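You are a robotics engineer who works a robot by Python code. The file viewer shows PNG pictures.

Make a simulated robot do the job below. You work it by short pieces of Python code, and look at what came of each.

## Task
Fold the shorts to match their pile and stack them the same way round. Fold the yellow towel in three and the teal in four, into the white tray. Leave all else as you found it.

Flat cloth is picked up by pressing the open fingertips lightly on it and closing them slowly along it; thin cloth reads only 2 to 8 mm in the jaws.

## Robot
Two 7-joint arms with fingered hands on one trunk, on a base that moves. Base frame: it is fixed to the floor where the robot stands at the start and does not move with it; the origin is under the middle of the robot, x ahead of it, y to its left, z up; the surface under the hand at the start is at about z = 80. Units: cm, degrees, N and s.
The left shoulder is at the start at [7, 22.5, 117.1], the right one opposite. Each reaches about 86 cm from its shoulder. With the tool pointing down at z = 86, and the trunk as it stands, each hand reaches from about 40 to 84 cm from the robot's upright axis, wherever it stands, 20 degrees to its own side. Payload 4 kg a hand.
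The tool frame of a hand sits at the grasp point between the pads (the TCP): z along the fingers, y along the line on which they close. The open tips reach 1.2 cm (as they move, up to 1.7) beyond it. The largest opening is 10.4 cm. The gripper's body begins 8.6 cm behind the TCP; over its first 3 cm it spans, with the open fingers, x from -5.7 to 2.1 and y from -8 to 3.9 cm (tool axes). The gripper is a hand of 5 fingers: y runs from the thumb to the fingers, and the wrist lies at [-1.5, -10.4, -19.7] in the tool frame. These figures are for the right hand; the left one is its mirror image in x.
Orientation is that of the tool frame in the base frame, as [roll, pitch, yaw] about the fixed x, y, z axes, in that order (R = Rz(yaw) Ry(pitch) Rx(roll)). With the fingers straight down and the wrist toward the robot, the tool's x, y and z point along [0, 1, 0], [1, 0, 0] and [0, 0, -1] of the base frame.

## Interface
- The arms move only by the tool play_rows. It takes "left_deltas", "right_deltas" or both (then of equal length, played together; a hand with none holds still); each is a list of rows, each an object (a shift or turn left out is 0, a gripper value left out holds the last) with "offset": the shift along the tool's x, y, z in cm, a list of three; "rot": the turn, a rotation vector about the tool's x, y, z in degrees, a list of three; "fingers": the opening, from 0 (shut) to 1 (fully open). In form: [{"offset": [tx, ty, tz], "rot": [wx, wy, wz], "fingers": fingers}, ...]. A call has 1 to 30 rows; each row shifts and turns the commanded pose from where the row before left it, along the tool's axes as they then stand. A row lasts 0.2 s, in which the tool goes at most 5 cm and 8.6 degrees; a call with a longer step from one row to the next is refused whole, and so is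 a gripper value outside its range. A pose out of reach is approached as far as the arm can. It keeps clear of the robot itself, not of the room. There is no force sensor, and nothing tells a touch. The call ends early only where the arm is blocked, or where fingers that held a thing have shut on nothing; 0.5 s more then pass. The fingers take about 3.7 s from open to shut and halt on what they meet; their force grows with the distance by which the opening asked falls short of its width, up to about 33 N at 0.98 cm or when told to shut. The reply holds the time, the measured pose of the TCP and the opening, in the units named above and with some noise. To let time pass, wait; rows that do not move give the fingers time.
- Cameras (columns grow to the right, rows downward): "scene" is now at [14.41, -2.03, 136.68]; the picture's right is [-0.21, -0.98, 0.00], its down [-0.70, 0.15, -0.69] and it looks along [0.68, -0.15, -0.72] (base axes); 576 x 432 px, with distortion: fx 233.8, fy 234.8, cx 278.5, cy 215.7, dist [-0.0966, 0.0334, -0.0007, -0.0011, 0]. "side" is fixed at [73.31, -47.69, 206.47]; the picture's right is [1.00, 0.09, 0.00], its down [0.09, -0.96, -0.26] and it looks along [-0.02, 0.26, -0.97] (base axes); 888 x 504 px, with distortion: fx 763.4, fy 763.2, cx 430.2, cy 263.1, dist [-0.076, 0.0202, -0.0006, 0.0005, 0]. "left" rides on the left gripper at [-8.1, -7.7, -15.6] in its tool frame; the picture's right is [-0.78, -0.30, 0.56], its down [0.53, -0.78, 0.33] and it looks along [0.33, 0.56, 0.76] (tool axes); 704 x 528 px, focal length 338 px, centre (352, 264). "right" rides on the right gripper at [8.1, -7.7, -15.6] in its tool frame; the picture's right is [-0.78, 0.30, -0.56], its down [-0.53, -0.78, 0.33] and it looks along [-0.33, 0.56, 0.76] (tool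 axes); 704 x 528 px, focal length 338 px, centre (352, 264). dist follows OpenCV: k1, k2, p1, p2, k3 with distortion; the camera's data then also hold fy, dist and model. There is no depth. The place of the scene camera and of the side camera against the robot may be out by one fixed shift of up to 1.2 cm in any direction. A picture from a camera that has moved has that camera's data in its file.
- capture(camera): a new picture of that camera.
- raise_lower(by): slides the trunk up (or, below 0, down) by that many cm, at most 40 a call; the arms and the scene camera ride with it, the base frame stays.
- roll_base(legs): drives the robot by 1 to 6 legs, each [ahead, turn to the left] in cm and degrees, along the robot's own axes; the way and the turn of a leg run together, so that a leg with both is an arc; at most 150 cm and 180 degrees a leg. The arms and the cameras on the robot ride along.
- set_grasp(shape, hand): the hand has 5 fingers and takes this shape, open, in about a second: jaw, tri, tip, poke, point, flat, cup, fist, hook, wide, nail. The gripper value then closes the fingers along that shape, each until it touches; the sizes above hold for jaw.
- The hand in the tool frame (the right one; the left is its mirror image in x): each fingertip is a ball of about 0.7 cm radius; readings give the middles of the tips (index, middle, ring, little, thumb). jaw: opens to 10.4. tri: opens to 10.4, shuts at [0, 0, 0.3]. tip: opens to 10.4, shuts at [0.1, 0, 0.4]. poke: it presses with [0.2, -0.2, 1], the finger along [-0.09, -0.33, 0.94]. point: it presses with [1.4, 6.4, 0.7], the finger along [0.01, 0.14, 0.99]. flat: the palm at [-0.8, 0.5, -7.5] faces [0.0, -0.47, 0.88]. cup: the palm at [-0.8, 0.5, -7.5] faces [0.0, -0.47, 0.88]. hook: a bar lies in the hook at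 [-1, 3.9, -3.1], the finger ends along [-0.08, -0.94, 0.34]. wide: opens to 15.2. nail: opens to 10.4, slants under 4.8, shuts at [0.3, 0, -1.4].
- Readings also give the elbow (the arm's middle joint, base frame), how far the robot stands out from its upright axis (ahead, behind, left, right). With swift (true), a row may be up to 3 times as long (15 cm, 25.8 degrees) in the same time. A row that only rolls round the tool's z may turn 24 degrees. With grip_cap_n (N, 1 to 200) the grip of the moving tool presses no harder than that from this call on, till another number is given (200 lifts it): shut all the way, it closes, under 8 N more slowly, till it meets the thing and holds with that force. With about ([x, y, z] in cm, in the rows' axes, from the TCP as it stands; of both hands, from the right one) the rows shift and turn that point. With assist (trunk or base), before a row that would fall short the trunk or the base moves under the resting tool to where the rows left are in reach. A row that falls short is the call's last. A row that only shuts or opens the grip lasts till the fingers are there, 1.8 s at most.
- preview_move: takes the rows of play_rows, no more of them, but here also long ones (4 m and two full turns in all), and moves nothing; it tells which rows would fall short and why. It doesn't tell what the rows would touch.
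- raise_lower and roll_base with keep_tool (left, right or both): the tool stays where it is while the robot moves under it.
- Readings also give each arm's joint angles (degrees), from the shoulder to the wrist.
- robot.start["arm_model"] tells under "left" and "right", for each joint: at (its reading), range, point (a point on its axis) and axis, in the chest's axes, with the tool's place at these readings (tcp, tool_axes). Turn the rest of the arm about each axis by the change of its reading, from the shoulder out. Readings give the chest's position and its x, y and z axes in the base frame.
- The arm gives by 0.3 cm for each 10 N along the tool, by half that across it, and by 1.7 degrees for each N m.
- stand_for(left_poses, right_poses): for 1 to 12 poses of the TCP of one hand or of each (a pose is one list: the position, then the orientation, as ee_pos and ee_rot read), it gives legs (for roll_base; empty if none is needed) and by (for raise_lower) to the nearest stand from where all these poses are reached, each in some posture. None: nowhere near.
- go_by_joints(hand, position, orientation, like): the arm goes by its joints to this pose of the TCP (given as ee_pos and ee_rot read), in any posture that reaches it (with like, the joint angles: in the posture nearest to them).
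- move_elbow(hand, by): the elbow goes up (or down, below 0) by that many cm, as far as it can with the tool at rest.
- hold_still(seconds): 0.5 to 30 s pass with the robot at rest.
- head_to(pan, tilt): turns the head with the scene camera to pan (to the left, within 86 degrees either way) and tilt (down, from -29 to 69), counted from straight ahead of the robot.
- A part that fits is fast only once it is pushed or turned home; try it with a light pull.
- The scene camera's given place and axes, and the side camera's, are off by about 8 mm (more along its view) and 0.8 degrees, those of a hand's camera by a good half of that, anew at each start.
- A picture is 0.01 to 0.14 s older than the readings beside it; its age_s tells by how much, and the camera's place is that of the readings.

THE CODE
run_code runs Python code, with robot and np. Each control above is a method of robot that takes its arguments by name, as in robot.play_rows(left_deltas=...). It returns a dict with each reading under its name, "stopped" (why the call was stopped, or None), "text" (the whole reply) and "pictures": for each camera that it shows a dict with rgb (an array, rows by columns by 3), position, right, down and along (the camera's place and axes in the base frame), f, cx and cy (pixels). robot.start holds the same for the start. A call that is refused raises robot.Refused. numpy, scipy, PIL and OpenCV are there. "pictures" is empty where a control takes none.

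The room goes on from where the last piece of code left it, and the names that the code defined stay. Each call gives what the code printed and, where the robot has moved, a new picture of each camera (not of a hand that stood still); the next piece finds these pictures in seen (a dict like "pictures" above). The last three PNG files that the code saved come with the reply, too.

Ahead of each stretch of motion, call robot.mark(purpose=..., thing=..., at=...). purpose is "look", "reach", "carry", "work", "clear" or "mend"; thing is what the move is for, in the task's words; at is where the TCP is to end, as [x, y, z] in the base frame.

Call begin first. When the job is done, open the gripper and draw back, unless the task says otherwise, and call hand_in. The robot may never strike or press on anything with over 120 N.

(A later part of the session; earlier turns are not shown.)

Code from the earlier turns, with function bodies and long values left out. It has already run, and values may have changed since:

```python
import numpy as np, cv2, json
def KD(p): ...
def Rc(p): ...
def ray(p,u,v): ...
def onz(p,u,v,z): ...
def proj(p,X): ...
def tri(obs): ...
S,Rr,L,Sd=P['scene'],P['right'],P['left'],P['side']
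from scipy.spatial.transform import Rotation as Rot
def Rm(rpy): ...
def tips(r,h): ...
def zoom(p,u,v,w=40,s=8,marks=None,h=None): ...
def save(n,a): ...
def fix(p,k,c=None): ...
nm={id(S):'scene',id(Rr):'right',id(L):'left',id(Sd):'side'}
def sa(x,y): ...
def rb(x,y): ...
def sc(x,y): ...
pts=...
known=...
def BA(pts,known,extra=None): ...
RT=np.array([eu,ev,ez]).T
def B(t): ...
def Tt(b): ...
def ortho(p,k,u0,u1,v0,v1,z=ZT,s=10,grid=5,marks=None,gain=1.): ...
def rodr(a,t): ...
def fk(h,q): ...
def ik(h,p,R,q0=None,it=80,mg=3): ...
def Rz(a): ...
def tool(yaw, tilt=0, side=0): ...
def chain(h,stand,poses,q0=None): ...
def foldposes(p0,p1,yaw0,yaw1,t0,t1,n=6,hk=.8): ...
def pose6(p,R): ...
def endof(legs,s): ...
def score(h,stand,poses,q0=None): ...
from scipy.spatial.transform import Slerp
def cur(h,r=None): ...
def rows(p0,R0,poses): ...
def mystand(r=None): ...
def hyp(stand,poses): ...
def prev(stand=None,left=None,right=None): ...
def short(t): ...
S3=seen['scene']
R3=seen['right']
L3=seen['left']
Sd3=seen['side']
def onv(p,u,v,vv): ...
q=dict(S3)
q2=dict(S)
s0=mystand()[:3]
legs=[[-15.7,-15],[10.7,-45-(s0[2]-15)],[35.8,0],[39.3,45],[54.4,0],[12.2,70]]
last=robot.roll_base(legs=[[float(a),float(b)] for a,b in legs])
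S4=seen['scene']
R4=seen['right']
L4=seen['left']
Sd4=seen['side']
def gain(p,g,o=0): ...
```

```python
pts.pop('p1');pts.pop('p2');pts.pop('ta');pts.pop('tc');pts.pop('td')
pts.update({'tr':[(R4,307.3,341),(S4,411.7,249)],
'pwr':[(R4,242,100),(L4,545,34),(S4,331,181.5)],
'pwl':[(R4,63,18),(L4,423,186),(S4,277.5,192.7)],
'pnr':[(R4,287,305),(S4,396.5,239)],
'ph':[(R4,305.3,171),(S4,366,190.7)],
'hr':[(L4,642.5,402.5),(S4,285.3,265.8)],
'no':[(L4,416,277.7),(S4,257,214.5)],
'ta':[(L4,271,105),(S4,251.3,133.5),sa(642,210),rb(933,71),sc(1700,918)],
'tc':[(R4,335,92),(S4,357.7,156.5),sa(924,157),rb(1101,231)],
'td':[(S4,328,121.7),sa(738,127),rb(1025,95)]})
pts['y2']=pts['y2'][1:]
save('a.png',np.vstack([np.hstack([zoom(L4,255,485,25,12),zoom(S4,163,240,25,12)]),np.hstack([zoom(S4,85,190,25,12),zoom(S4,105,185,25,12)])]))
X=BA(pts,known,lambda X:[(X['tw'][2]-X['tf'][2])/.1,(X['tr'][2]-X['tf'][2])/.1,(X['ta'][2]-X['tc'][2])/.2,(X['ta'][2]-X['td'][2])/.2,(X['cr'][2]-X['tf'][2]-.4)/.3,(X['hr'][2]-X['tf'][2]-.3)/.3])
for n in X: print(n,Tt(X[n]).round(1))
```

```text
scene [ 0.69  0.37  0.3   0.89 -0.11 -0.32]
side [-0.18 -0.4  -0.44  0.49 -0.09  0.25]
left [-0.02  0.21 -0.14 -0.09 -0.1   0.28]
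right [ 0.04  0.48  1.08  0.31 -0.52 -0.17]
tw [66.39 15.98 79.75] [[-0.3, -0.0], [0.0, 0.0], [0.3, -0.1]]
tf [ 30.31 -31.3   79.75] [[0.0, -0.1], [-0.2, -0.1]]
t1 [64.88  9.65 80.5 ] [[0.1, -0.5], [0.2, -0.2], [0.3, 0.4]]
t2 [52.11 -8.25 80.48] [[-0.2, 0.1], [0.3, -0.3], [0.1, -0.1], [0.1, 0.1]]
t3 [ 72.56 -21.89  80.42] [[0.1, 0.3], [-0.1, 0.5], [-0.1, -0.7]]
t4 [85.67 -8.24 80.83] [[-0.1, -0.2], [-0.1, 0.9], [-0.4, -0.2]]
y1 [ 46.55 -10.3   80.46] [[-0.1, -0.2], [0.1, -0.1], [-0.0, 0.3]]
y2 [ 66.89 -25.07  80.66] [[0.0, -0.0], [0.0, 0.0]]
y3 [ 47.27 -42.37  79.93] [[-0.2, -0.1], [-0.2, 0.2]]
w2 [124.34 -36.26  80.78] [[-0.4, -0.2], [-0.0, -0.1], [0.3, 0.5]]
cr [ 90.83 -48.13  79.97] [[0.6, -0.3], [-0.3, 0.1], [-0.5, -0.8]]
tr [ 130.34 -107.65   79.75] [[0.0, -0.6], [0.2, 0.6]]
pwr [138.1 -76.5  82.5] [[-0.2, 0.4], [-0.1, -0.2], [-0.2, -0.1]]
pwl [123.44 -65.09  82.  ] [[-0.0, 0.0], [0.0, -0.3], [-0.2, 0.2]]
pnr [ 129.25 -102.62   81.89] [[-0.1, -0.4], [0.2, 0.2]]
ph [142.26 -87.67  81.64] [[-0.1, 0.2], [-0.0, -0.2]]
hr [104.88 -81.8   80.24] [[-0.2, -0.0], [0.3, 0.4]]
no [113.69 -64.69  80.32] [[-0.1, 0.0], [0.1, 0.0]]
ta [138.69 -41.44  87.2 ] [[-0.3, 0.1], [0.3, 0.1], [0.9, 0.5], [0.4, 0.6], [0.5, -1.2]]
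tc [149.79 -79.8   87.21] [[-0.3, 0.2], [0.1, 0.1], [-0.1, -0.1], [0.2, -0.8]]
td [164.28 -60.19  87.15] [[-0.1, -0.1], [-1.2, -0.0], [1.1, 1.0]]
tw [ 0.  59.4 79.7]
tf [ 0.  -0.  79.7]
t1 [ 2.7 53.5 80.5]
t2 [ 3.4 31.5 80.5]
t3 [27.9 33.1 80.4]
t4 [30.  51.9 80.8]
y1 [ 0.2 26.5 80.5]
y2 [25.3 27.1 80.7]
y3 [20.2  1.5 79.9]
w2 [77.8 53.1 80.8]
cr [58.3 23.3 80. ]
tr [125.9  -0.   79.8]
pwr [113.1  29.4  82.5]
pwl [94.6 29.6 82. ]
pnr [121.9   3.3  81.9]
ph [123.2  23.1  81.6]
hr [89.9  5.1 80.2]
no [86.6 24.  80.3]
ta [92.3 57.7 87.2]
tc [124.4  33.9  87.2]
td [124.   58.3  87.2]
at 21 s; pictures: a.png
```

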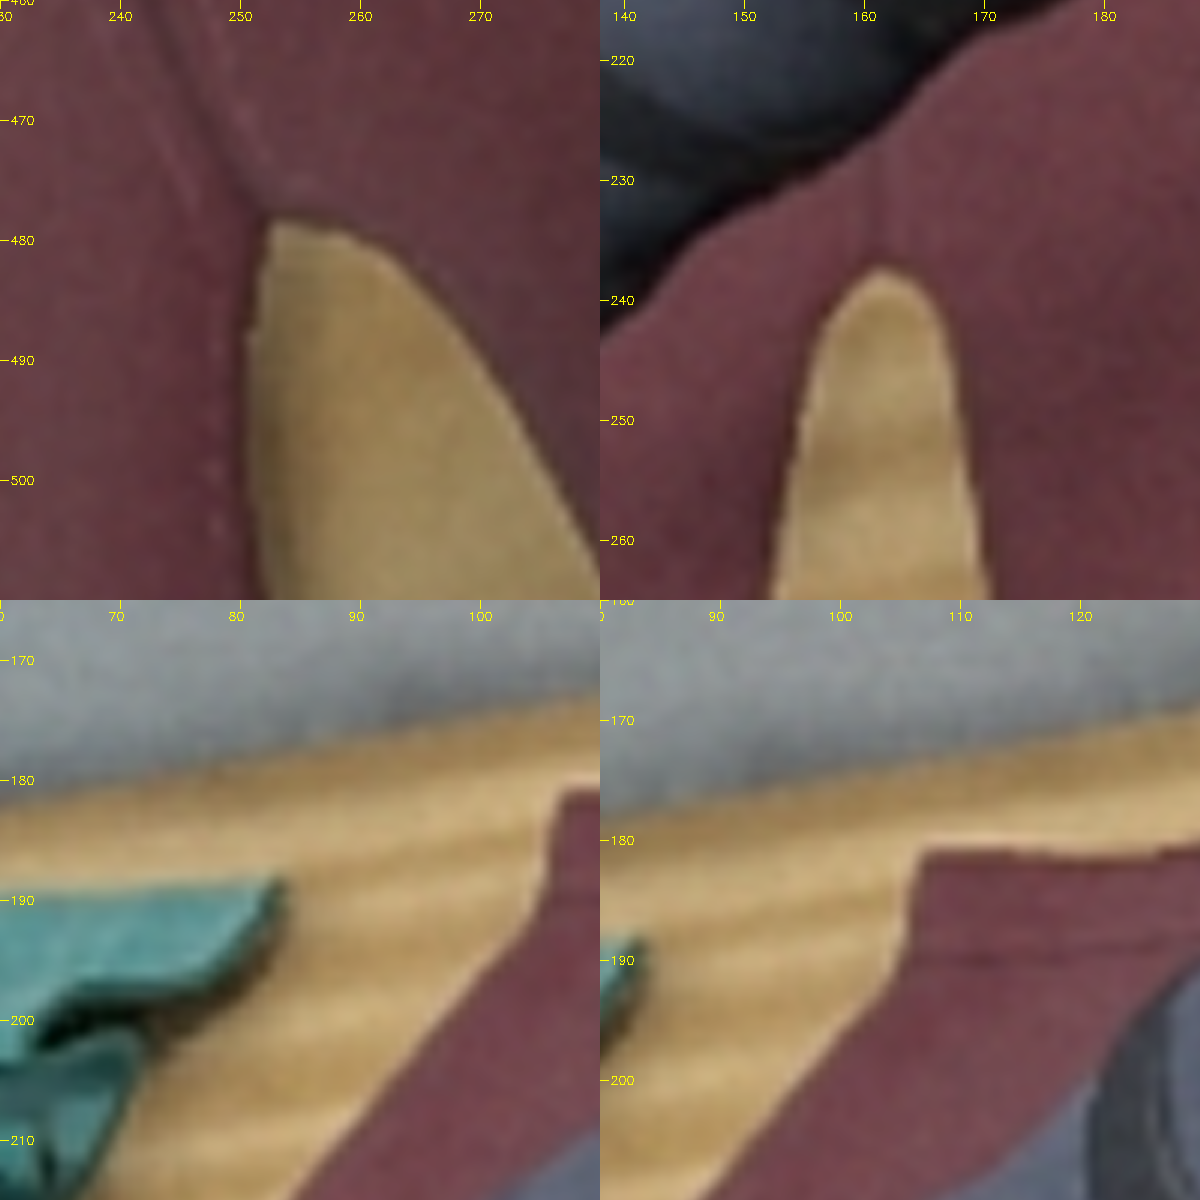

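```python
pts['cr']+=[(L4,253,478.3),(S4,161.7,237.3)];pts['t4']+=[(S4,83,188)]
pts['w1']=[(S4,106.5,181),sc(1119,528)]
X=BA(pts,known,lambda X:[(X['tw'][2]-X['tf'][2])/.1,(X['tr'][2]-X['tf'][2])/.1,(X['ta'][2]-X['tc'][2])/.2,(X['ta'][2]-X['td'][2])/.2,(X['cr'][2]-X['tf'][2]-.4)/.3,(X['hr'][2]-X['tf'][2]-.3)/.3])
print({n:Tt(X[n]).round(1).tolist() for n in X})
ZT=79.75
save('a.png',np.hstack([ortho(S4,'scene',88,130,-3,62,82,16,gain=1.4),ortho(R4,'right',88,130,-3,62,82,16,gain=1.4)]))
save('b.png',ortho(S4,'scene',20,130,-3,62,80.2,14,gain=1.4))
save('c.png',ortho(Sd4,'side',-3,90,-3,62,80.3,16,gain=1.3))
```

```text
scene [ 0.57  0.37  0.37  0.89 -0.22 -0.19]
side [-0.21 -0.38 -0.31  0.47 -0.08  0.25]
left [-0.04  0.23 -0.13 -0.12 -0.19  0.39]
right [ 0.05  0.48  1.06  0.29 -0.52 -0.18]
tw [66.28 15.9  79.86] [[-0.4, -0.2], [-0.3, 0.1], [0.2, -0.1]]
tf [ 30.33 -31.29  79.87] [[-0.0, -0.1], [-0.3, -0.0]]
t1 [64.82  9.61 80.55] [[-0.0, -0.6], [0.2, -0.1], [0.3, 0.4]]
t2 [52.1  -8.26 80.56] [[-0.3, 0.0], [0.4, -0.3], [0.2, 0.1], [0.1, 0.1]]
t3 [ 72.5  -21.88  80.51] [[0.1, 0.2], [-0.1, 0.5], [-0.1, -0.6]]
t4 [85.44 -8.27 81.1 ] [[-0.1, -0.5], [-0.9, 0.7], [-0.4, -0.5], [0.4, 0.2]]
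y1 [ 46.53 -10.31  80.56] [[-0.2, -0.3], [0.1, -0.1], [-0.0, 0.4]]
y2 [ 66.84 -25.06  80.76] [[0.0, -0.0], [0.0, 0.0]]
y3 [ 47.26 -42.33  80.09] [[-0.2, -0.1], [-0.3, 0.2]]
w2 [124.17 -36.22  80.9 ] [[-0.3, -0.2], [-0.0, -0.1], [0.2, 0.6]]
cr [ 90.6  -48.01  80.25] [[0.6, -0.4], [-0.9, -0.4], [-0.2, -0.9], [0.3, -0.1], [0.1, 0.0]]
tr [ 130.3  -107.63   79.88] [[0.1, -0.6], [0.1, 0.7]]
pwr [138.08 -76.5   82.57] [[-0.2, 0.4], [-0.1, -0.2], [-0.1, -0.1]]
pwl [123.41 -65.13  82.07] [[-0.1, 0.1], [-0.0, -0.4], [-0.2, 0.1]]
pnr [ 129.16 -102.6    82.09] [[-0.1, -0.5], [0.3, 0.3]]
ph [142.23 -87.67  81.73] [[-0.1, 0.1], [-0.0, -0.1]]
hr [104.9  -81.82  80.32] [[-0.2, 0.0], [0.3, 0.3]]
no [113.71 -64.71  80.3 ] [[-0.1, 0.0], [0.1, 0.0]]
ta [138.6  -41.46  87.22] [[-0.5, 0.3], [0.2, 0.1], [1.0, 0.5], [0.3, 1.0], [0.9, -0.7]]
tc [149.8  -79.78  87.25] [[-0.2, 0.2], [0.1, 0.2], [-0.2, 0.0], [0.2, -0.7]]
td [164.28 -60.16  87.19] [[-0.1, -0.2], [-1.2, -0.0], [1.0, 1.1]]
w1 [ 92.12 -13.2   82.04] [[-0.3, 0.3], [0.7, 0.1]]
{'tw': [-0.0, 59.3, 79.9], 'tf': [0.0, -0.0, 79.9], 't1': [2.6, 53.4, 80.6], 't2': [3.4, 31.5, 80.6], 't3': [27.8, 33.1, 80.5], 't4': [29.9, 51.7, 81.1], 'y1': [0.2, 26.5, 80.6], 'y2': [25.3, 27.1, 80.8], 'y3': [20.2, 1.5, 80.1], 'w2': [77.6, 53.0, 80.9], 'cr': [58.1, 23.3, 80.2], 'tr': [125.8, -0.0, 79.9], 'pwr': [113.1, 29.4, 82.6], 'pwl': [94.6, 29.6, 82.1], 'pnr': [121.9, 3.3, 82.1], 'ph': [123.2, 23.1, 81.7], 'hr': [90.0, 5.1, 80.3], 'no': [86.6, 24.0, 80.3], 'ta': [92.3, 57.6, 87.2], 'tc': [124.4, 33.9, 87.3], 'td': [124.0, 58.3, 87.2], 'w1': [38.2, 51.9, 82.0]}
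at 21 s; pictures: a.png, b.png, c.png
```

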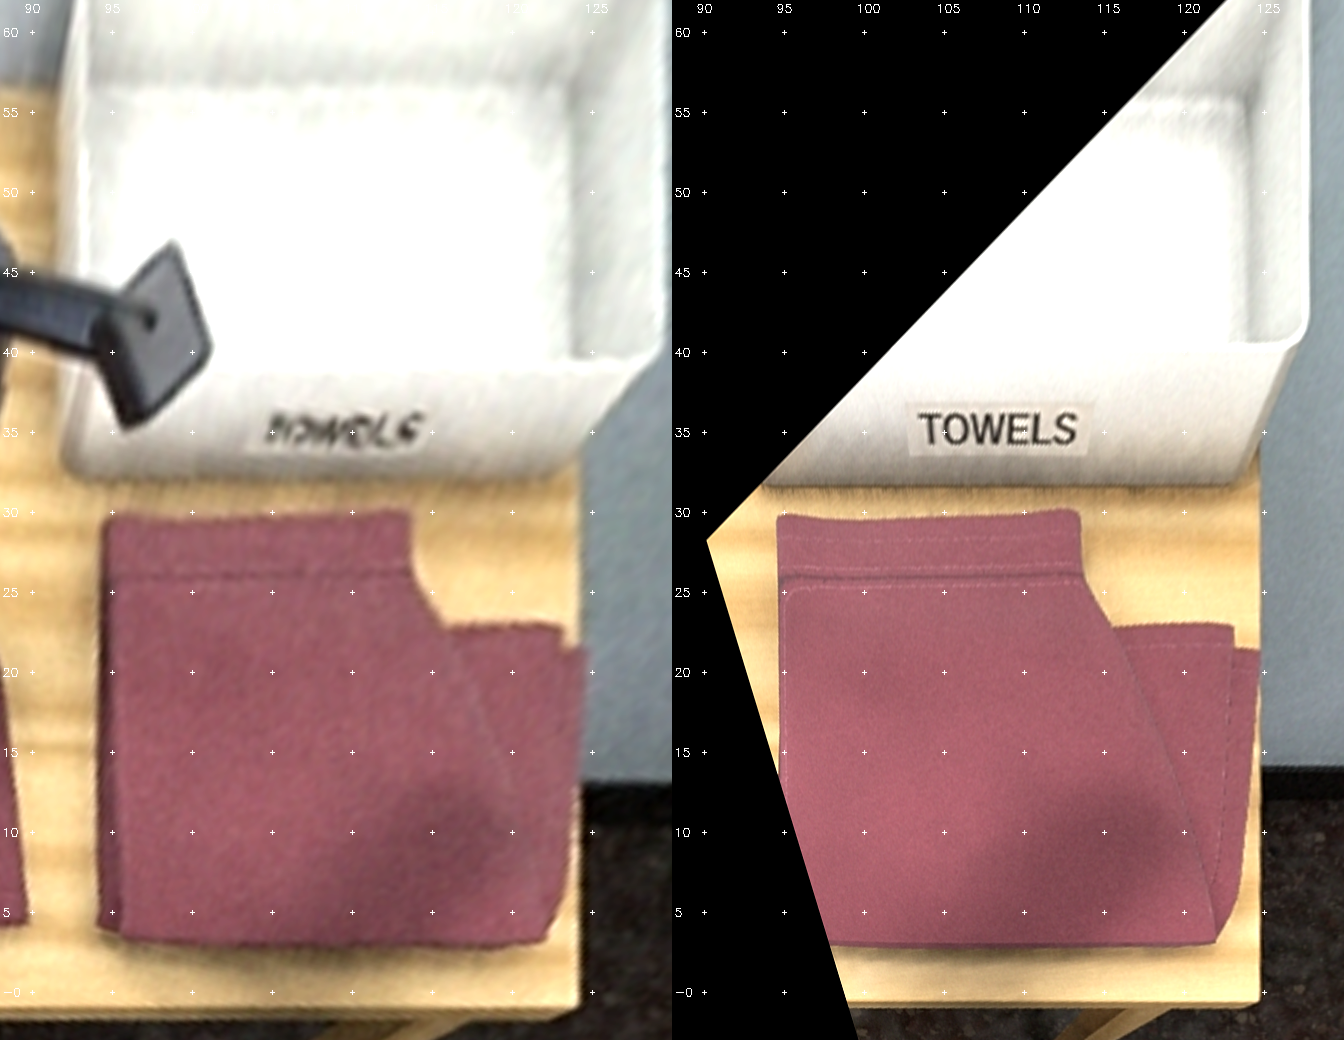

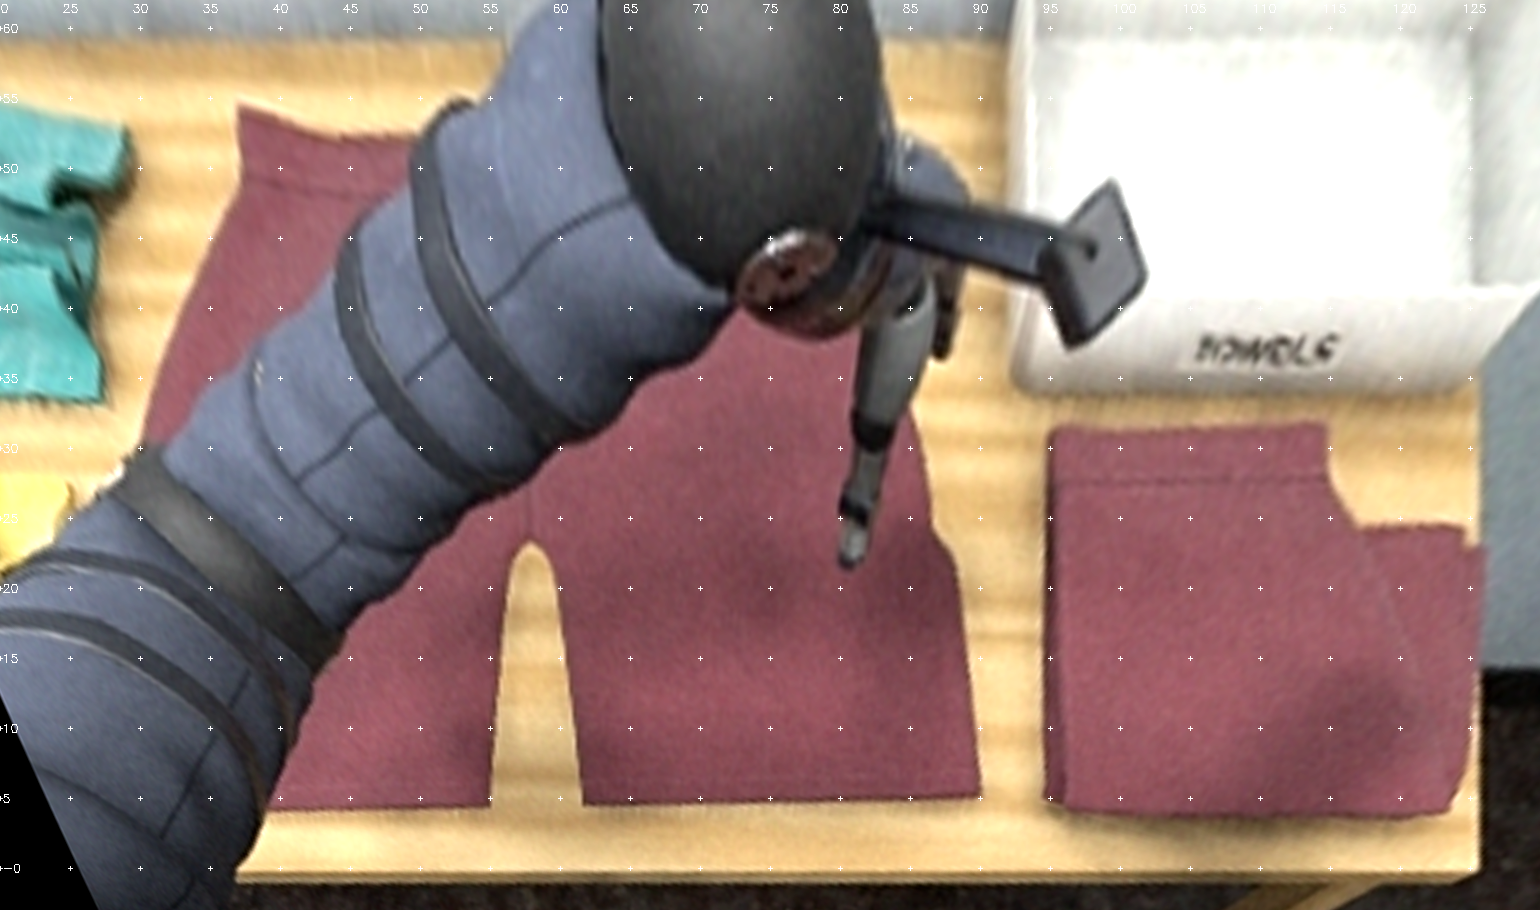

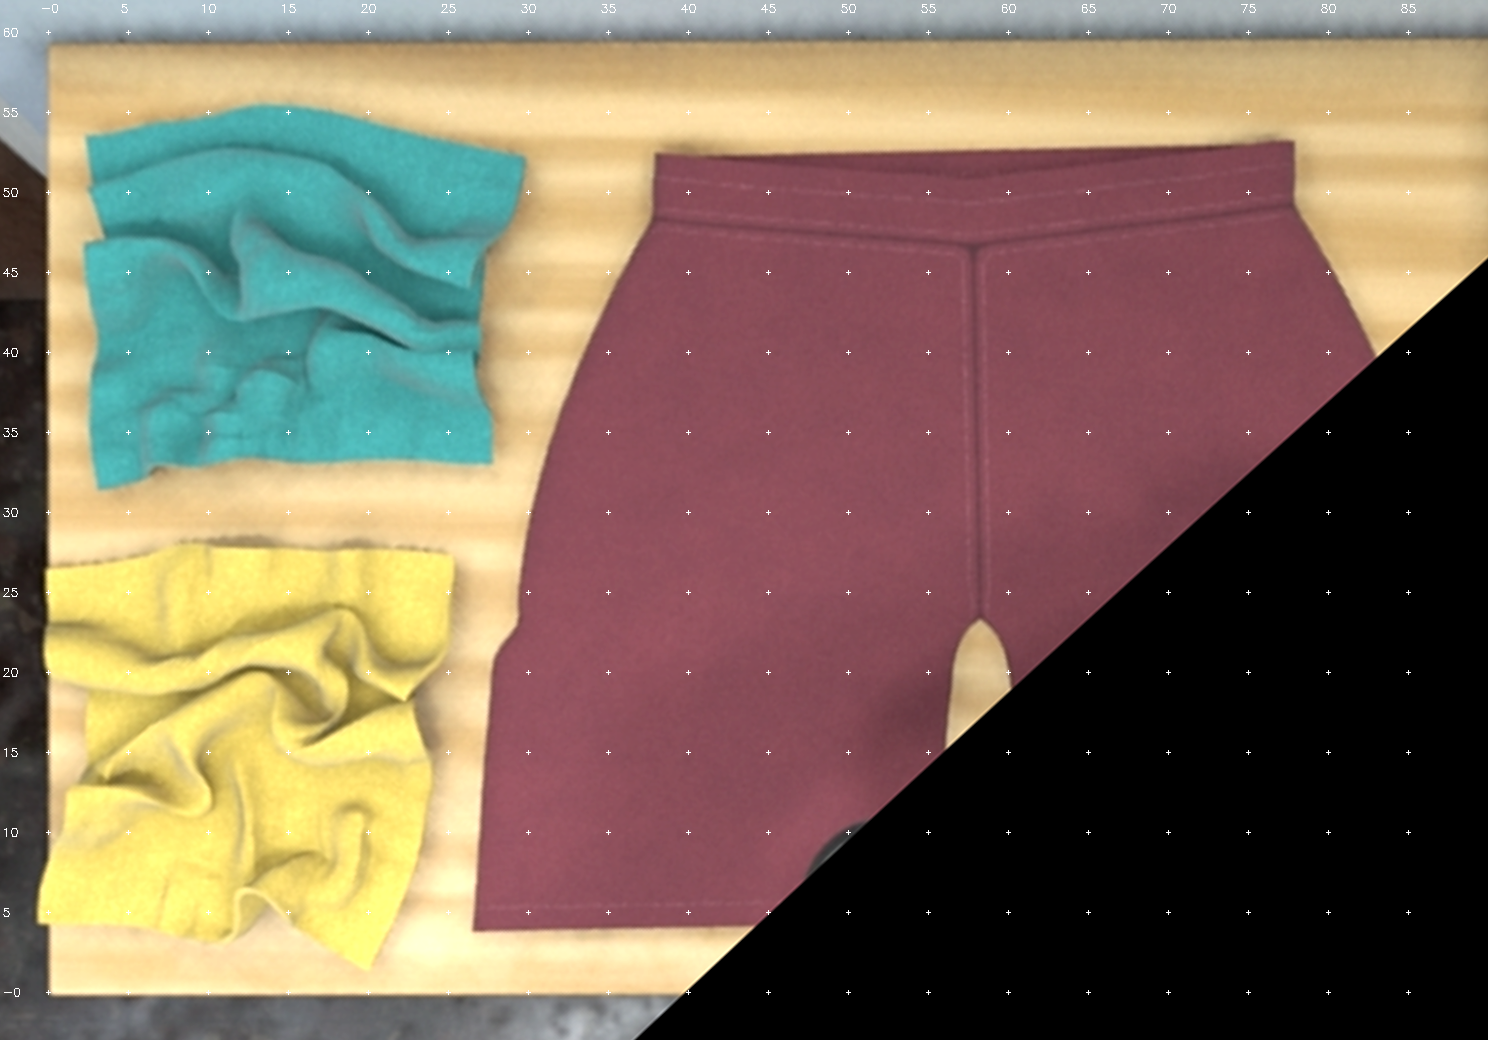

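```python
ZT=79.8
s0=mystand()[:3]
legs=[[10.2,131-s0[2]]];print(endof(legs,s0))
robot.mark(purpose="reach",thing="shorts",at=[float(x) for x in B([40,45,95])])
last=robot.roll_base(legs=[[float(a),float(b)] for a,b in legs])
print(last['stopped'],np.round(mystand(),1))
for h in('left','right'): print(h,cur(h)[0].round(1),Tt(last[h+'_elbow']).round(1))
for z in(117,112):
  st_=(*mystand()[:3],z)
  for yaw,sd in((175,-10),(170,-10),(165,-15),(170,0)):
    print(z,yaw,sd,short(prev(st_,right=[([48,42,92],tool(150,0,-10)),([40.7,49.3,81.3],tool(yaw,0,sd))])))
  print(' L',short(prev(st_,left=[([30,8,90],tool(30,0,0)),([29.9,6.8,81.3],tool(10,0,0)),([40,7.5,99],tool(10,0,0)),([58,8,105],tool(5,-10,0))])))
```

```text
[ 74.03198145 -25.21208054 131.        ]
None [ 74.2 -25.  129.7 117. ]
left [33.1  6.5 95.1] [ 26.  -26.   98.8]
right [ 67.5  26.  102.5] [100.7  22.1 104.8]
117 175 -10 right hand would fall short: row 2 (row 2: the arm is stretched; short by 0.9 cm and 2.0 degrees; the last pose is in reach with the trunk moved by -5
117 170 -10 right hand would fall short: row 2 (row 2: the arm is stretched; short by 0.5 cm and 1.0 degrees; the last pose is in reach with the trunk moved by -5
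117 165 -15 every row is in reach
117 170 0 right hand would fall short: row 2 (row 2: the arm is stretched; short by 2.4 cm and 3.0 degrees; no clear posture reaches the last pose from here; it
 L every row is in reach
112 175 -10 every row is in reach
112 170 -10 every row is in reach
112 165 -15 every row is in reach
112 170 0 right hand would fall short: row 2 (row 2: the arm is stretched; short by 1.7 cm and 3.0 degrees; no clear posture reaches the last pose from here; it
 L every row is in reach
at 24 s; pictures: scene, right, left, side
```

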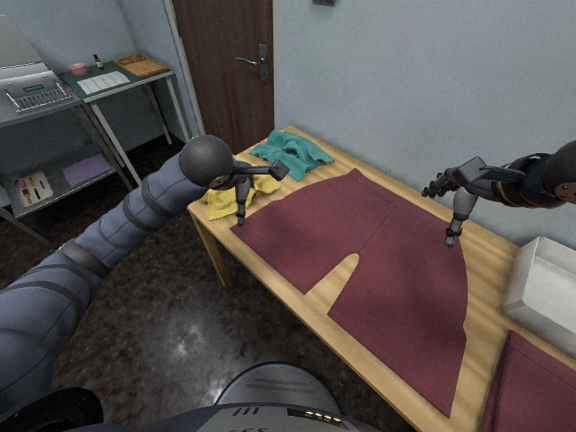

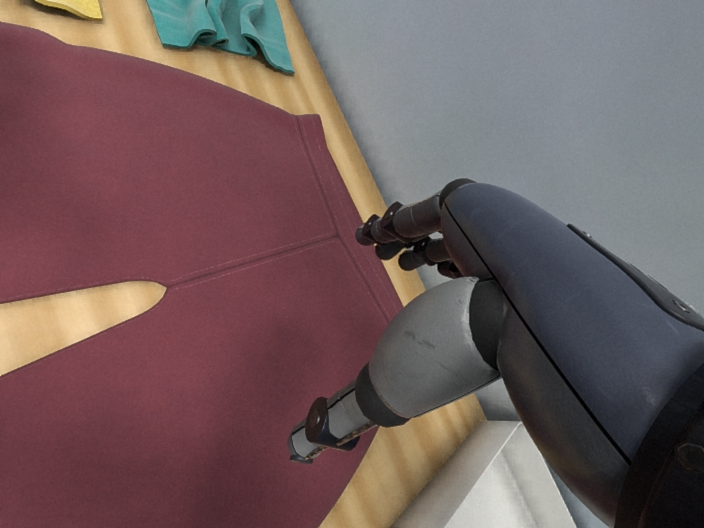

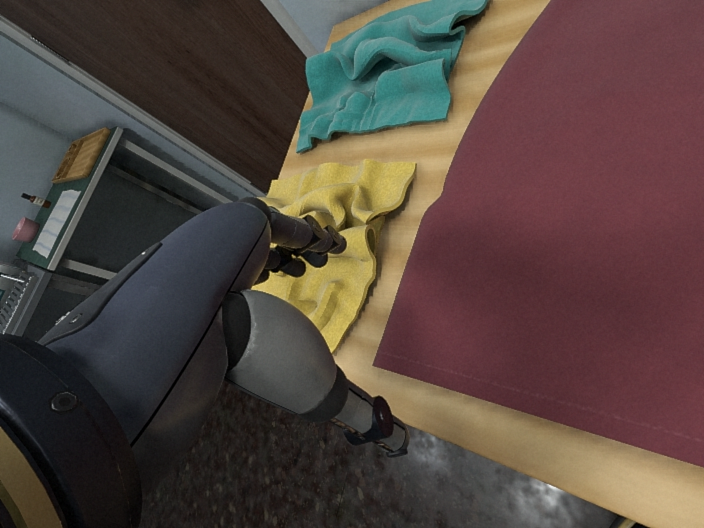

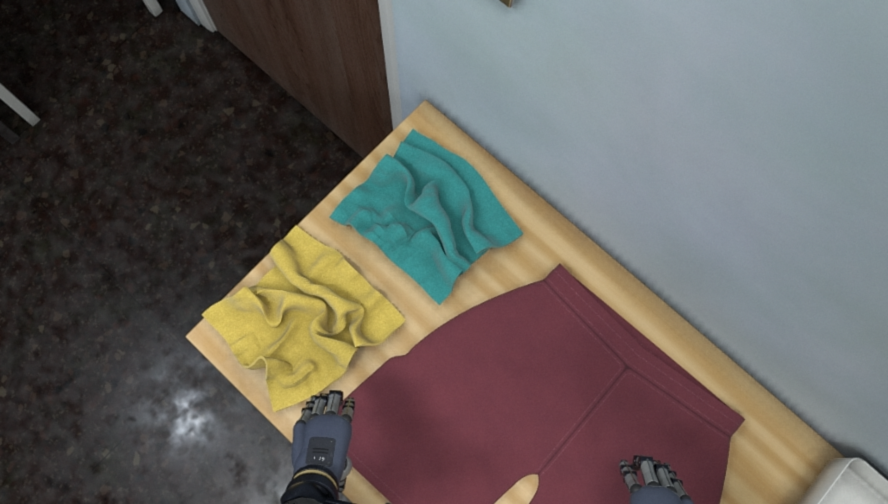

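```python
from scipy.interpolate import CubicSpline, PchipInterpolator
from scipy.spatial.transform import RotationSpline
CMD={};FING={'left':1.,'right':1.}
def sync(hs=('left','right')):
    for h in hs: CMD[h]=cur(h)
def dense(h,wps,n=400):
    # wps: list of (p,R[,fingers]); knots evenly spaced unless 4th item gives the knot time
    ps=[CMD[h][0]]+[np.array(w[0],float) for w in wps];Rs=[CMD[h][1]]+[w[1] for w in wps]
    fs=[FING[h]]
    for w in wps: fs.append(w[2] if len(w)>2 and w[2] is not None else fs[-1])
    t=np.arange(len(ps),dtype=float)
    if all(len(w)>3 for w in wps): t=np.array([0]+[w[3] for w in wps],float)
    t/=t[-1]
    fp=PchipInterpolator(t,np.array(ps)) if len(ps)>2 else (lambda s: ps[0]+np.outer(s,ps[1]-ps[0]))
    sl=Slerp(t,Rot.from_matrix(np.array(Rs)))
    return lambda s:(fp(s),sl(np.clip(s,0,1)),np.interp(s,t,fs))
def plan(left=None,right=None,step=3.5,ang=7.5,nmin=2,ease=True):
    F={h:dense(h,w) for h,w in(('left',left),('right',right)) if w}
    s=np.linspace(0,1,601);c=np.full(600,1e-6)
    for h,f in F.items():
        p,R,g=f(s)
        c=np.maximum(c,np.maximum(np.linalg.norm(np.diff(p,axis=0),axis=1)/step,np.degrees((R[:-1].inv()*R[1:]).magnitude())/ang))
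        c=np.maximum(c,np.abs(np.diff(g))/0.054)
    C=np.concatenate([[0],np.cumsum(c)])
    n=max(nmin,int(np.ceil(C[-1]))+(2 if ease and C[-1]>2 else 0))
    w=np.ones(n)
    if ease and n>=5: w[0]=w[-1]=.35;w[1]=w[-2]=.75
    ss=np.interp(np.cumsum(w)/w.sum()*C[-1],C,s);ss[-1]=1
    out={}
    for h,f in F.items():
        p,R,g=f(ss);ch=abs(g-FING[h]).max()>1e-6
        out[h]=[(p[i],R[i].as_matrix(),g[i] if ch else None) for i in range(n)]
    return out
def check(pl):
    n=len(next(iter(pl.values())));k=int(np.ceil(n/30))
    return short(robot.preview_move(**{h+'_deltas':rows(*CMD[h],[x[:2] for x in (ps[::-1][::k][::-1])]) for h,ps in pl.items()})['text'])
def tipsT(h,r=None): return Tt(tips(r or last,h))
def report(hs=('left','right'),tp=False):
    for h in hs:
        p,R=cur(h);print(h,'at',p.round(2),'err',(p-CMD[h][0]).round(2),'rot err',np.degrees(Rot.from_matrix(R@CMD[h][1].T).as_rotvec()).round(1),'open',last[h+'_opening'],'elbow',Tt(last[h+'_elbow']).round(0))
        if tp: print('   tips',tipsT(h).round(2).tolist(),'\n   tool',last[h+'_fingertips'])
def play(pl,tp=False,quiet=False,**kw):
    global last
    n=len(next(iter(pl.values())));k=int(np.ceil(n/30));m=int(np.ceil(n/k))
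    for i in range(0,n,m):
        last=robot.play_rows(**{h+'_deltas':rows(*CMD[h],ps[i:i+m]) for h,ps in pl.items()},**kw)
        for h,ps in pl.items():
            x=ps[i:i+m];CMD[h]=(np.array(x[-1][0],float),x[-1][1])
            for y in x:
                if len(y)>2 and y[2] is not None: FING[h]=y[2]
        if last['stopped'] or 'short' in last['text']:
            print('STOP',last['stopped'],last['text'][:500]);report(pl.keys());sync(pl.keys());return False
    if not quiet: report(pl.keys(),tp)
    return True
def mark(purpose,thing,at): robot.mark(purpose=purpose,thing=thing,at=[round(float(x),1) for x in B(at)])
def go(left=None,right=None,tp=False,pre=True,quiet=False,kw={},**k):
    pl=plan(left,right,**k)
    if pre:
        c=check(pl)
        if 'short' in c: print('NOT RUN',c);return False
    return play(pl,tp,quiet,**kw)
mark('reach','shorts',[40.7,49.3,84])
last=robot.raise_lower(by=-5);print(last['stopped'],np.round(mystand(),1));sync()
RL=tool(10,0,0);RR=tool(170,0,-12)
go(left=[([31.5,6.8,88.5],tool(60,0,0),.6),([29.9,6.8,84],RL,.44)],right=[([48,44,91],tool(155,0,-8),.6),([40.7,49.3,85],RR,.44)],tp=True)
```

```text
None [ 74.1 -25.1 129.7 112. ]
left at [29.91  6.89 83.9 ] err [ 0.01  0.09 -0.1 ] rot err [-0.1 -0.  -0. ] open 4.56 elbow [ 25. -23.  97.]
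   tips [[32.98, 6.77, 83.46], [32.66, 8.58, 83.54], [32.48, 10.09, 83.94], [32.42, 11.61, 85.15], [26.92, 6.37, 83.61]] 
   tool [[-0.65, 3.01, 0.44], [1.19, 3.0, 0.36], [2.71, 3.09, -0.04], [4.21, 3.29, -1.26], [0.0, -3.03, 0.29]]
right at [40.62 49.32 84.81] err [-0.08  0.02 -0.19] rot err [ 0.1 -0.  -0. ] open 4.51 elbow [ 72.  23. 103.]
   tips [[37.73, 49.31, 84.33], [37.89, 50.99, 84.63], [37.98, 52.45, 85.36], [38.0, 53.68, 86.89], [43.62, 48.89, 84.51]] 
   tool [[0.6, 2.84, 0.36], [-1.1, 2.98, 0.42], [-2.68, 3.14, 0.01], [-4.18, 3.34, -1.23], [-0.03, -3.03, 0.31]]
at 29 s; pictures: scene, right, left, side
```

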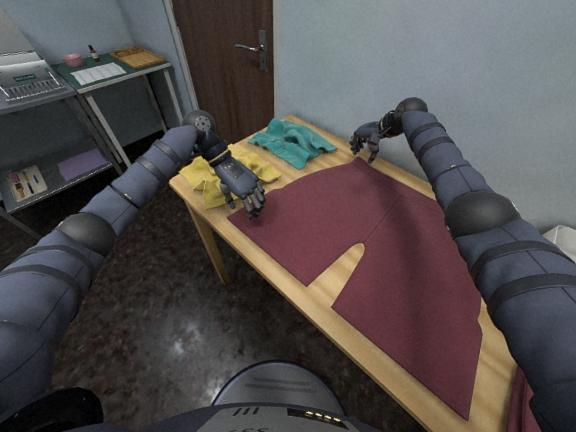

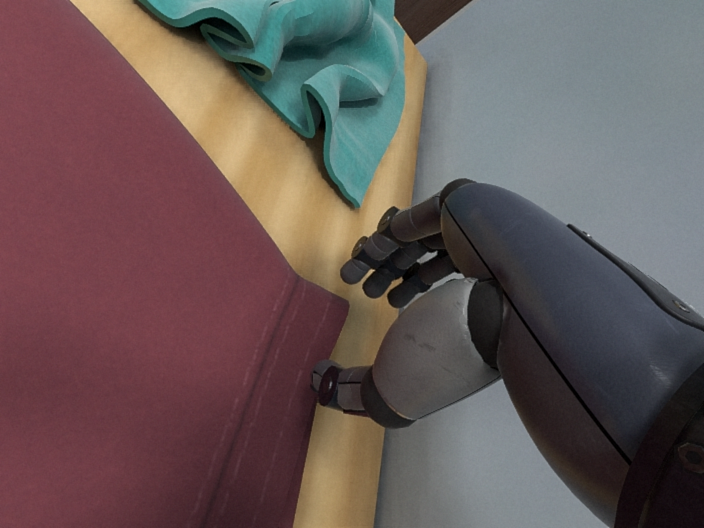

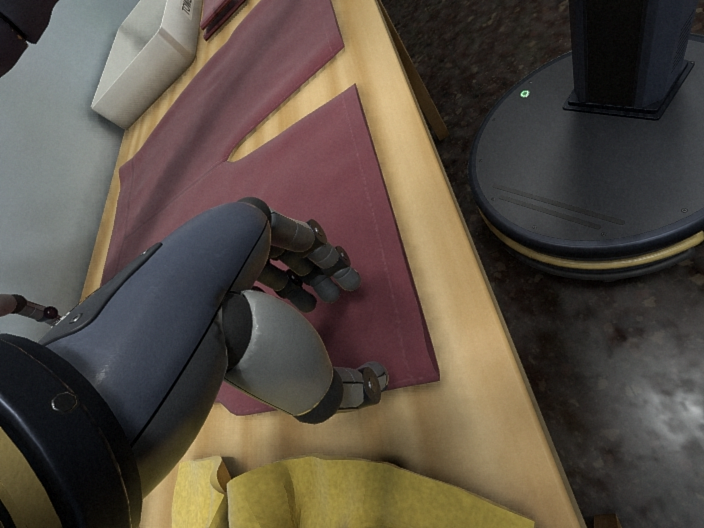

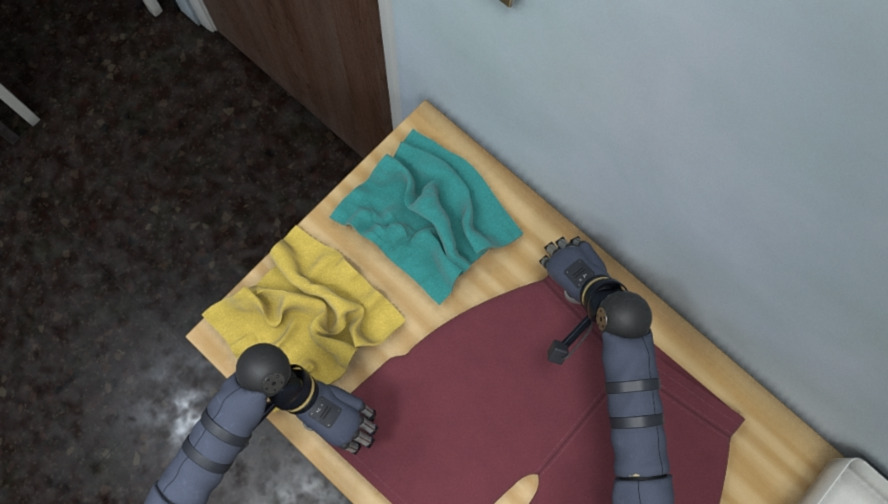

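```python
def see(k):
    return robot.capture(camera=k)['pictures'][k]
print('hem corner',Tt(onz(fix(seen['left'],'left'),440,380,80.3)).round(2),'waist corner',Tt(onz(fix(seen['right'],'right'),349,301,82)).round(2),Tt(onz(fix(seen['right'],'right'),299,276,81)).round(2))
mark('reach','shorts',[40.8,49.3,81])
go(left=[([30.1,6.8,81.4],RL)],right=[([40.85,49.3,81.55],RR)],step=1.2,tp=True)
go(left=[([30.1,6.8,81.0],RL)],right=[([40.85,49.3,81.1],RR)],step=1.2,tp=True)
```

```text
hem corner [26.48  4.1  80.3 ] waist corner [38.08 51.8  82.  ] [37.72 48.2  81.  ]
left at [30.09  6.82 81.4 ] err [-0.01  0.02  0.  ] rot err [-0.1 -0.   0.1] open 4.63 elbow [ 25. -24.  96.]
   tips [[33.17, 6.7, 80.96], [32.84, 8.51, 81.04], [32.66, 10.02, 81.44], [32.59, 11.54, 82.65], [27.01, 6.23, 81.09]] 
   tool [[-0.65, 3.01, 0.44], [1.19, 3.0, 0.36], [2.71, 3.09, -0.04], [4.21, 3.29, -1.26], [-0.04, -3.13, 0.31]]
right at [40.79 49.3  81.5 ] err [-0.06  0.   -0.05] rot err [ 0.1 -0.  -0.1] open 4.51 elbow [ 72.  22. 102.]
   tips [[37.9, 49.3, 81.02], [38.06, 50.97, 81.32], [38.16, 52.43, 82.05], [38.17, 53.66, 83.58], [43.79, 48.86, 81.2]] 
   tool [[0.6, 2.84, 0.36], [-1.1, 2.98, 0.42], [-2.68, 3.14, 0.01], [-4.18, 3.34, -1.23], [-0.03, -3.03, 0.31]]
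left at [30.21  6.76 81.33] err [ 0.11 -0.04  0.33] rot err [ 0.2 -0.3  0.1] open 4.51 elbow [ 25. -24.  96.]
   tips [[33.15, 6.73, 81.0], [32.86, 8.3, 80.95], [32.78, 9.97, 81.39], [32.71, 11.47, 82.61], [27.14, 6.17, 81.0]] 
   tool [[-0.54, 2.89, 0.34], [1.05, 2.88, 0.4], [2.71, 3.09, -0.04], [4.21, 3.29, -1.26], [-0.04, -3.13, 0.31]]
right at [40.76 49.28 81.42] err [-0.09 -0.02  0.32] rot err [ 0.2  0.3 -0.1] open 4.56 elbow [ 72.  22. 102.]
   tips [[37.88, 49.28, 80.96], [38.03, 50.95, 81.26], [38.13, 52.41, 81.99], [38.16, 53.63, 83.52], [43.86, 48.82, 81.13]] 
   tool [[0.6, 2.84, 0.36], [-1.1, 2.98, 0.42], [-2.68, 3.14, 0.01], [-4.18, 3.34, -1.23], [-0.03, -3.13, 0.29]]
at 32 s; pictures: scene, right, left, side
```

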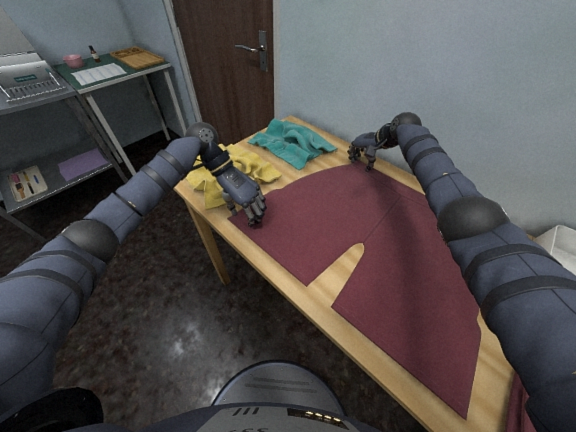

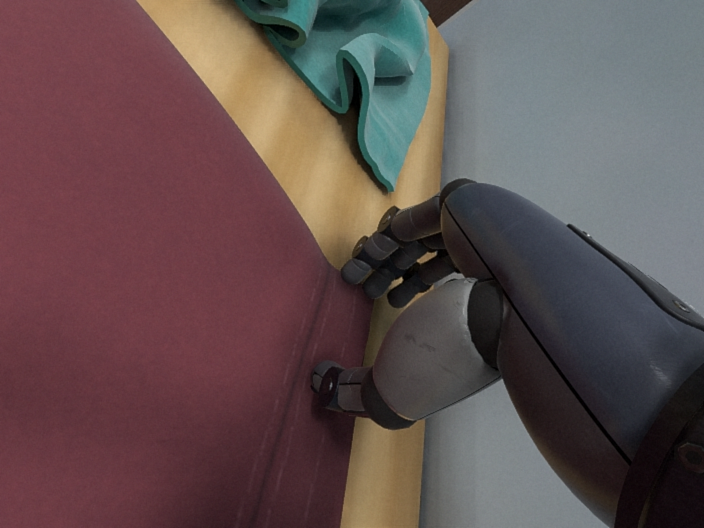

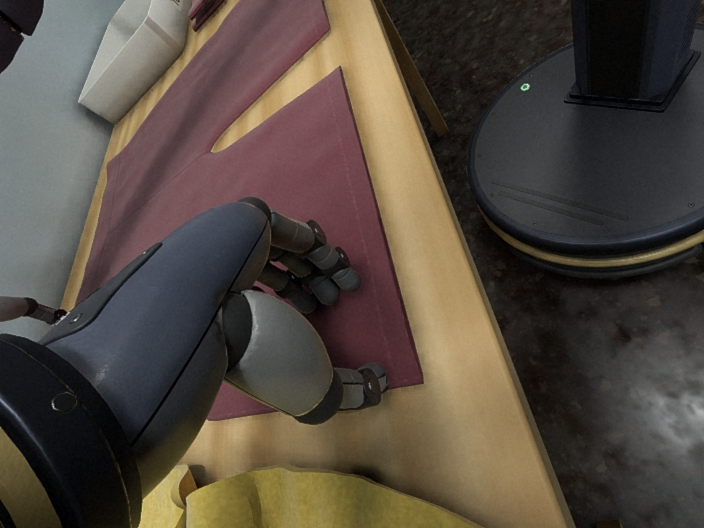

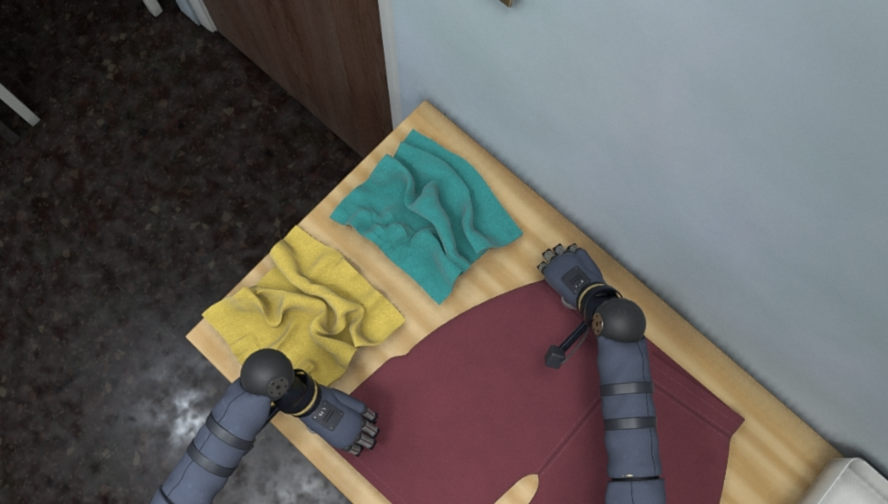

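```python
def pinch(spec,n=11,hold=3,tp=True,**kw):
    # spec: hand -> (shift along tool y in cm, dz)
    pl={}
    for h,(sh,dz) in spec.items():
        p,R=CMD[h];d=R[:,1].copy();d[2]=0;d/=np.linalg.norm(d);f0=FING[h]
        pl[h]=[(p+d*sh*min(1,(i+1)/n)+np.array([0,0,dz]),R,f0*max(0,1-(i+1)/n)) for i in range(n+hold)]
    return play(pl,tp,**kw)
mark('reach','shorts',[43,48.9,81.2])
pinch({'left':(2.1,.13),'right':(-2.1,.08)})
```

```text
left at [32.18  7.16 81.28] err [ 0.01 -0.    0.15] rot err [-0.1 -0.   0.1] open 0.38 elbow [ 26. -23.  96.]
   tips [[33.11, 6.47, 80.98], [32.88, 8.37, 81.03], [32.16, 10.06, 81.2], [32.11, 11.53, 82.46], [32.24, 7.3, 81.34]] 
   tool [[-0.85, 0.8, 0.3], [1.07, 0.9, 0.25], [2.85, 0.49, 0.08], [4.31, 0.7, -1.19], [0.12, 0.09, -0.06]]
right at [42.82 48.98 81.49] err [-0.1   0.04  0.31] rot err [ 0.3  0.3 -0.2] open 0.41 elbow [ 75.  23. 100.]
   tips [[41.6, 48.67, 80.95], [42.19, 50.28, 81.31], [42.86, 51.56, 82.05], [42.95, 53.04, 83.58], [43.22, 48.59, 81.36]] 
   tool [[0.62, 1.14, 0.43], [-1.1, 0.85, 0.43], [-2.61, 0.42, -0.01], [-4.37, 0.6, -1.19], [0.33, -0.46, 0.06]]
at 35 s; pictures: scene, right, left, side
```

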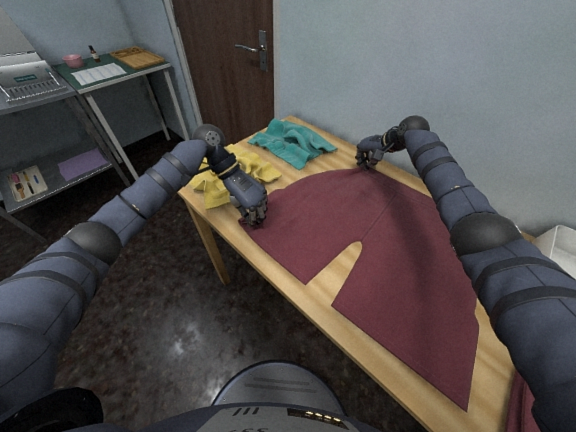

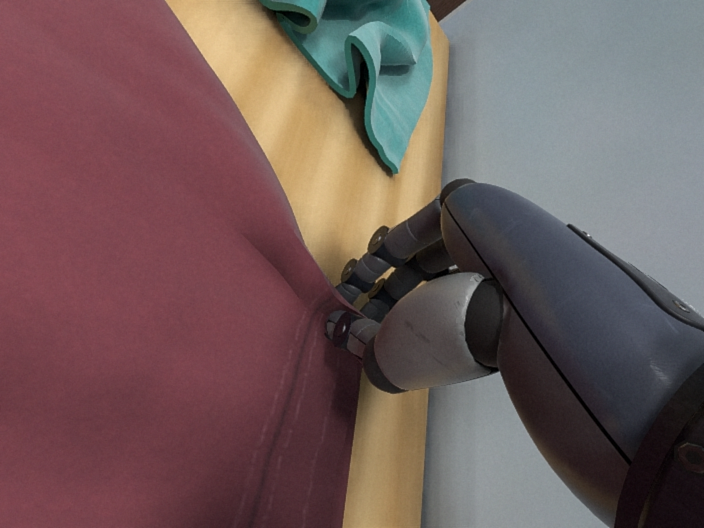

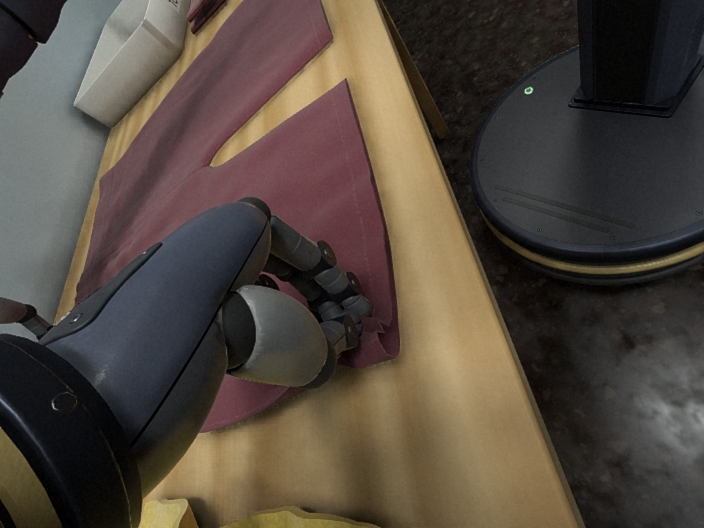

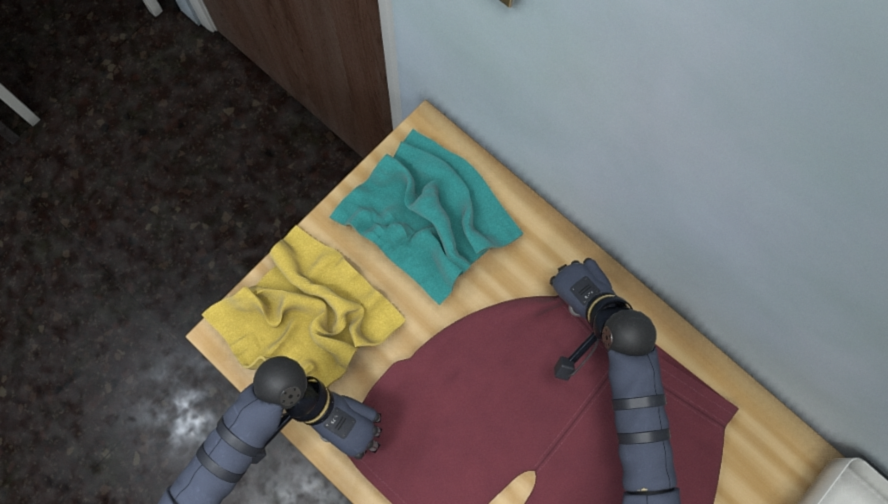

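```python
save('a.png',np.hstack([zoom(gain(seen['left'],2),350,325,70,5),zoom(gain(seen['right'],2),335,305,70,5)]))
save('b.png',ortho(seen['side'],'side',20,95,-3,62,80.3,14,gain=1.3))
save('c.png',ortho(seen['scene'],'scene',20,95,-3,62,80.3,14,gain=1.5))
```

```text
at 35 s; pictures: a.png, b.png, c.png
```

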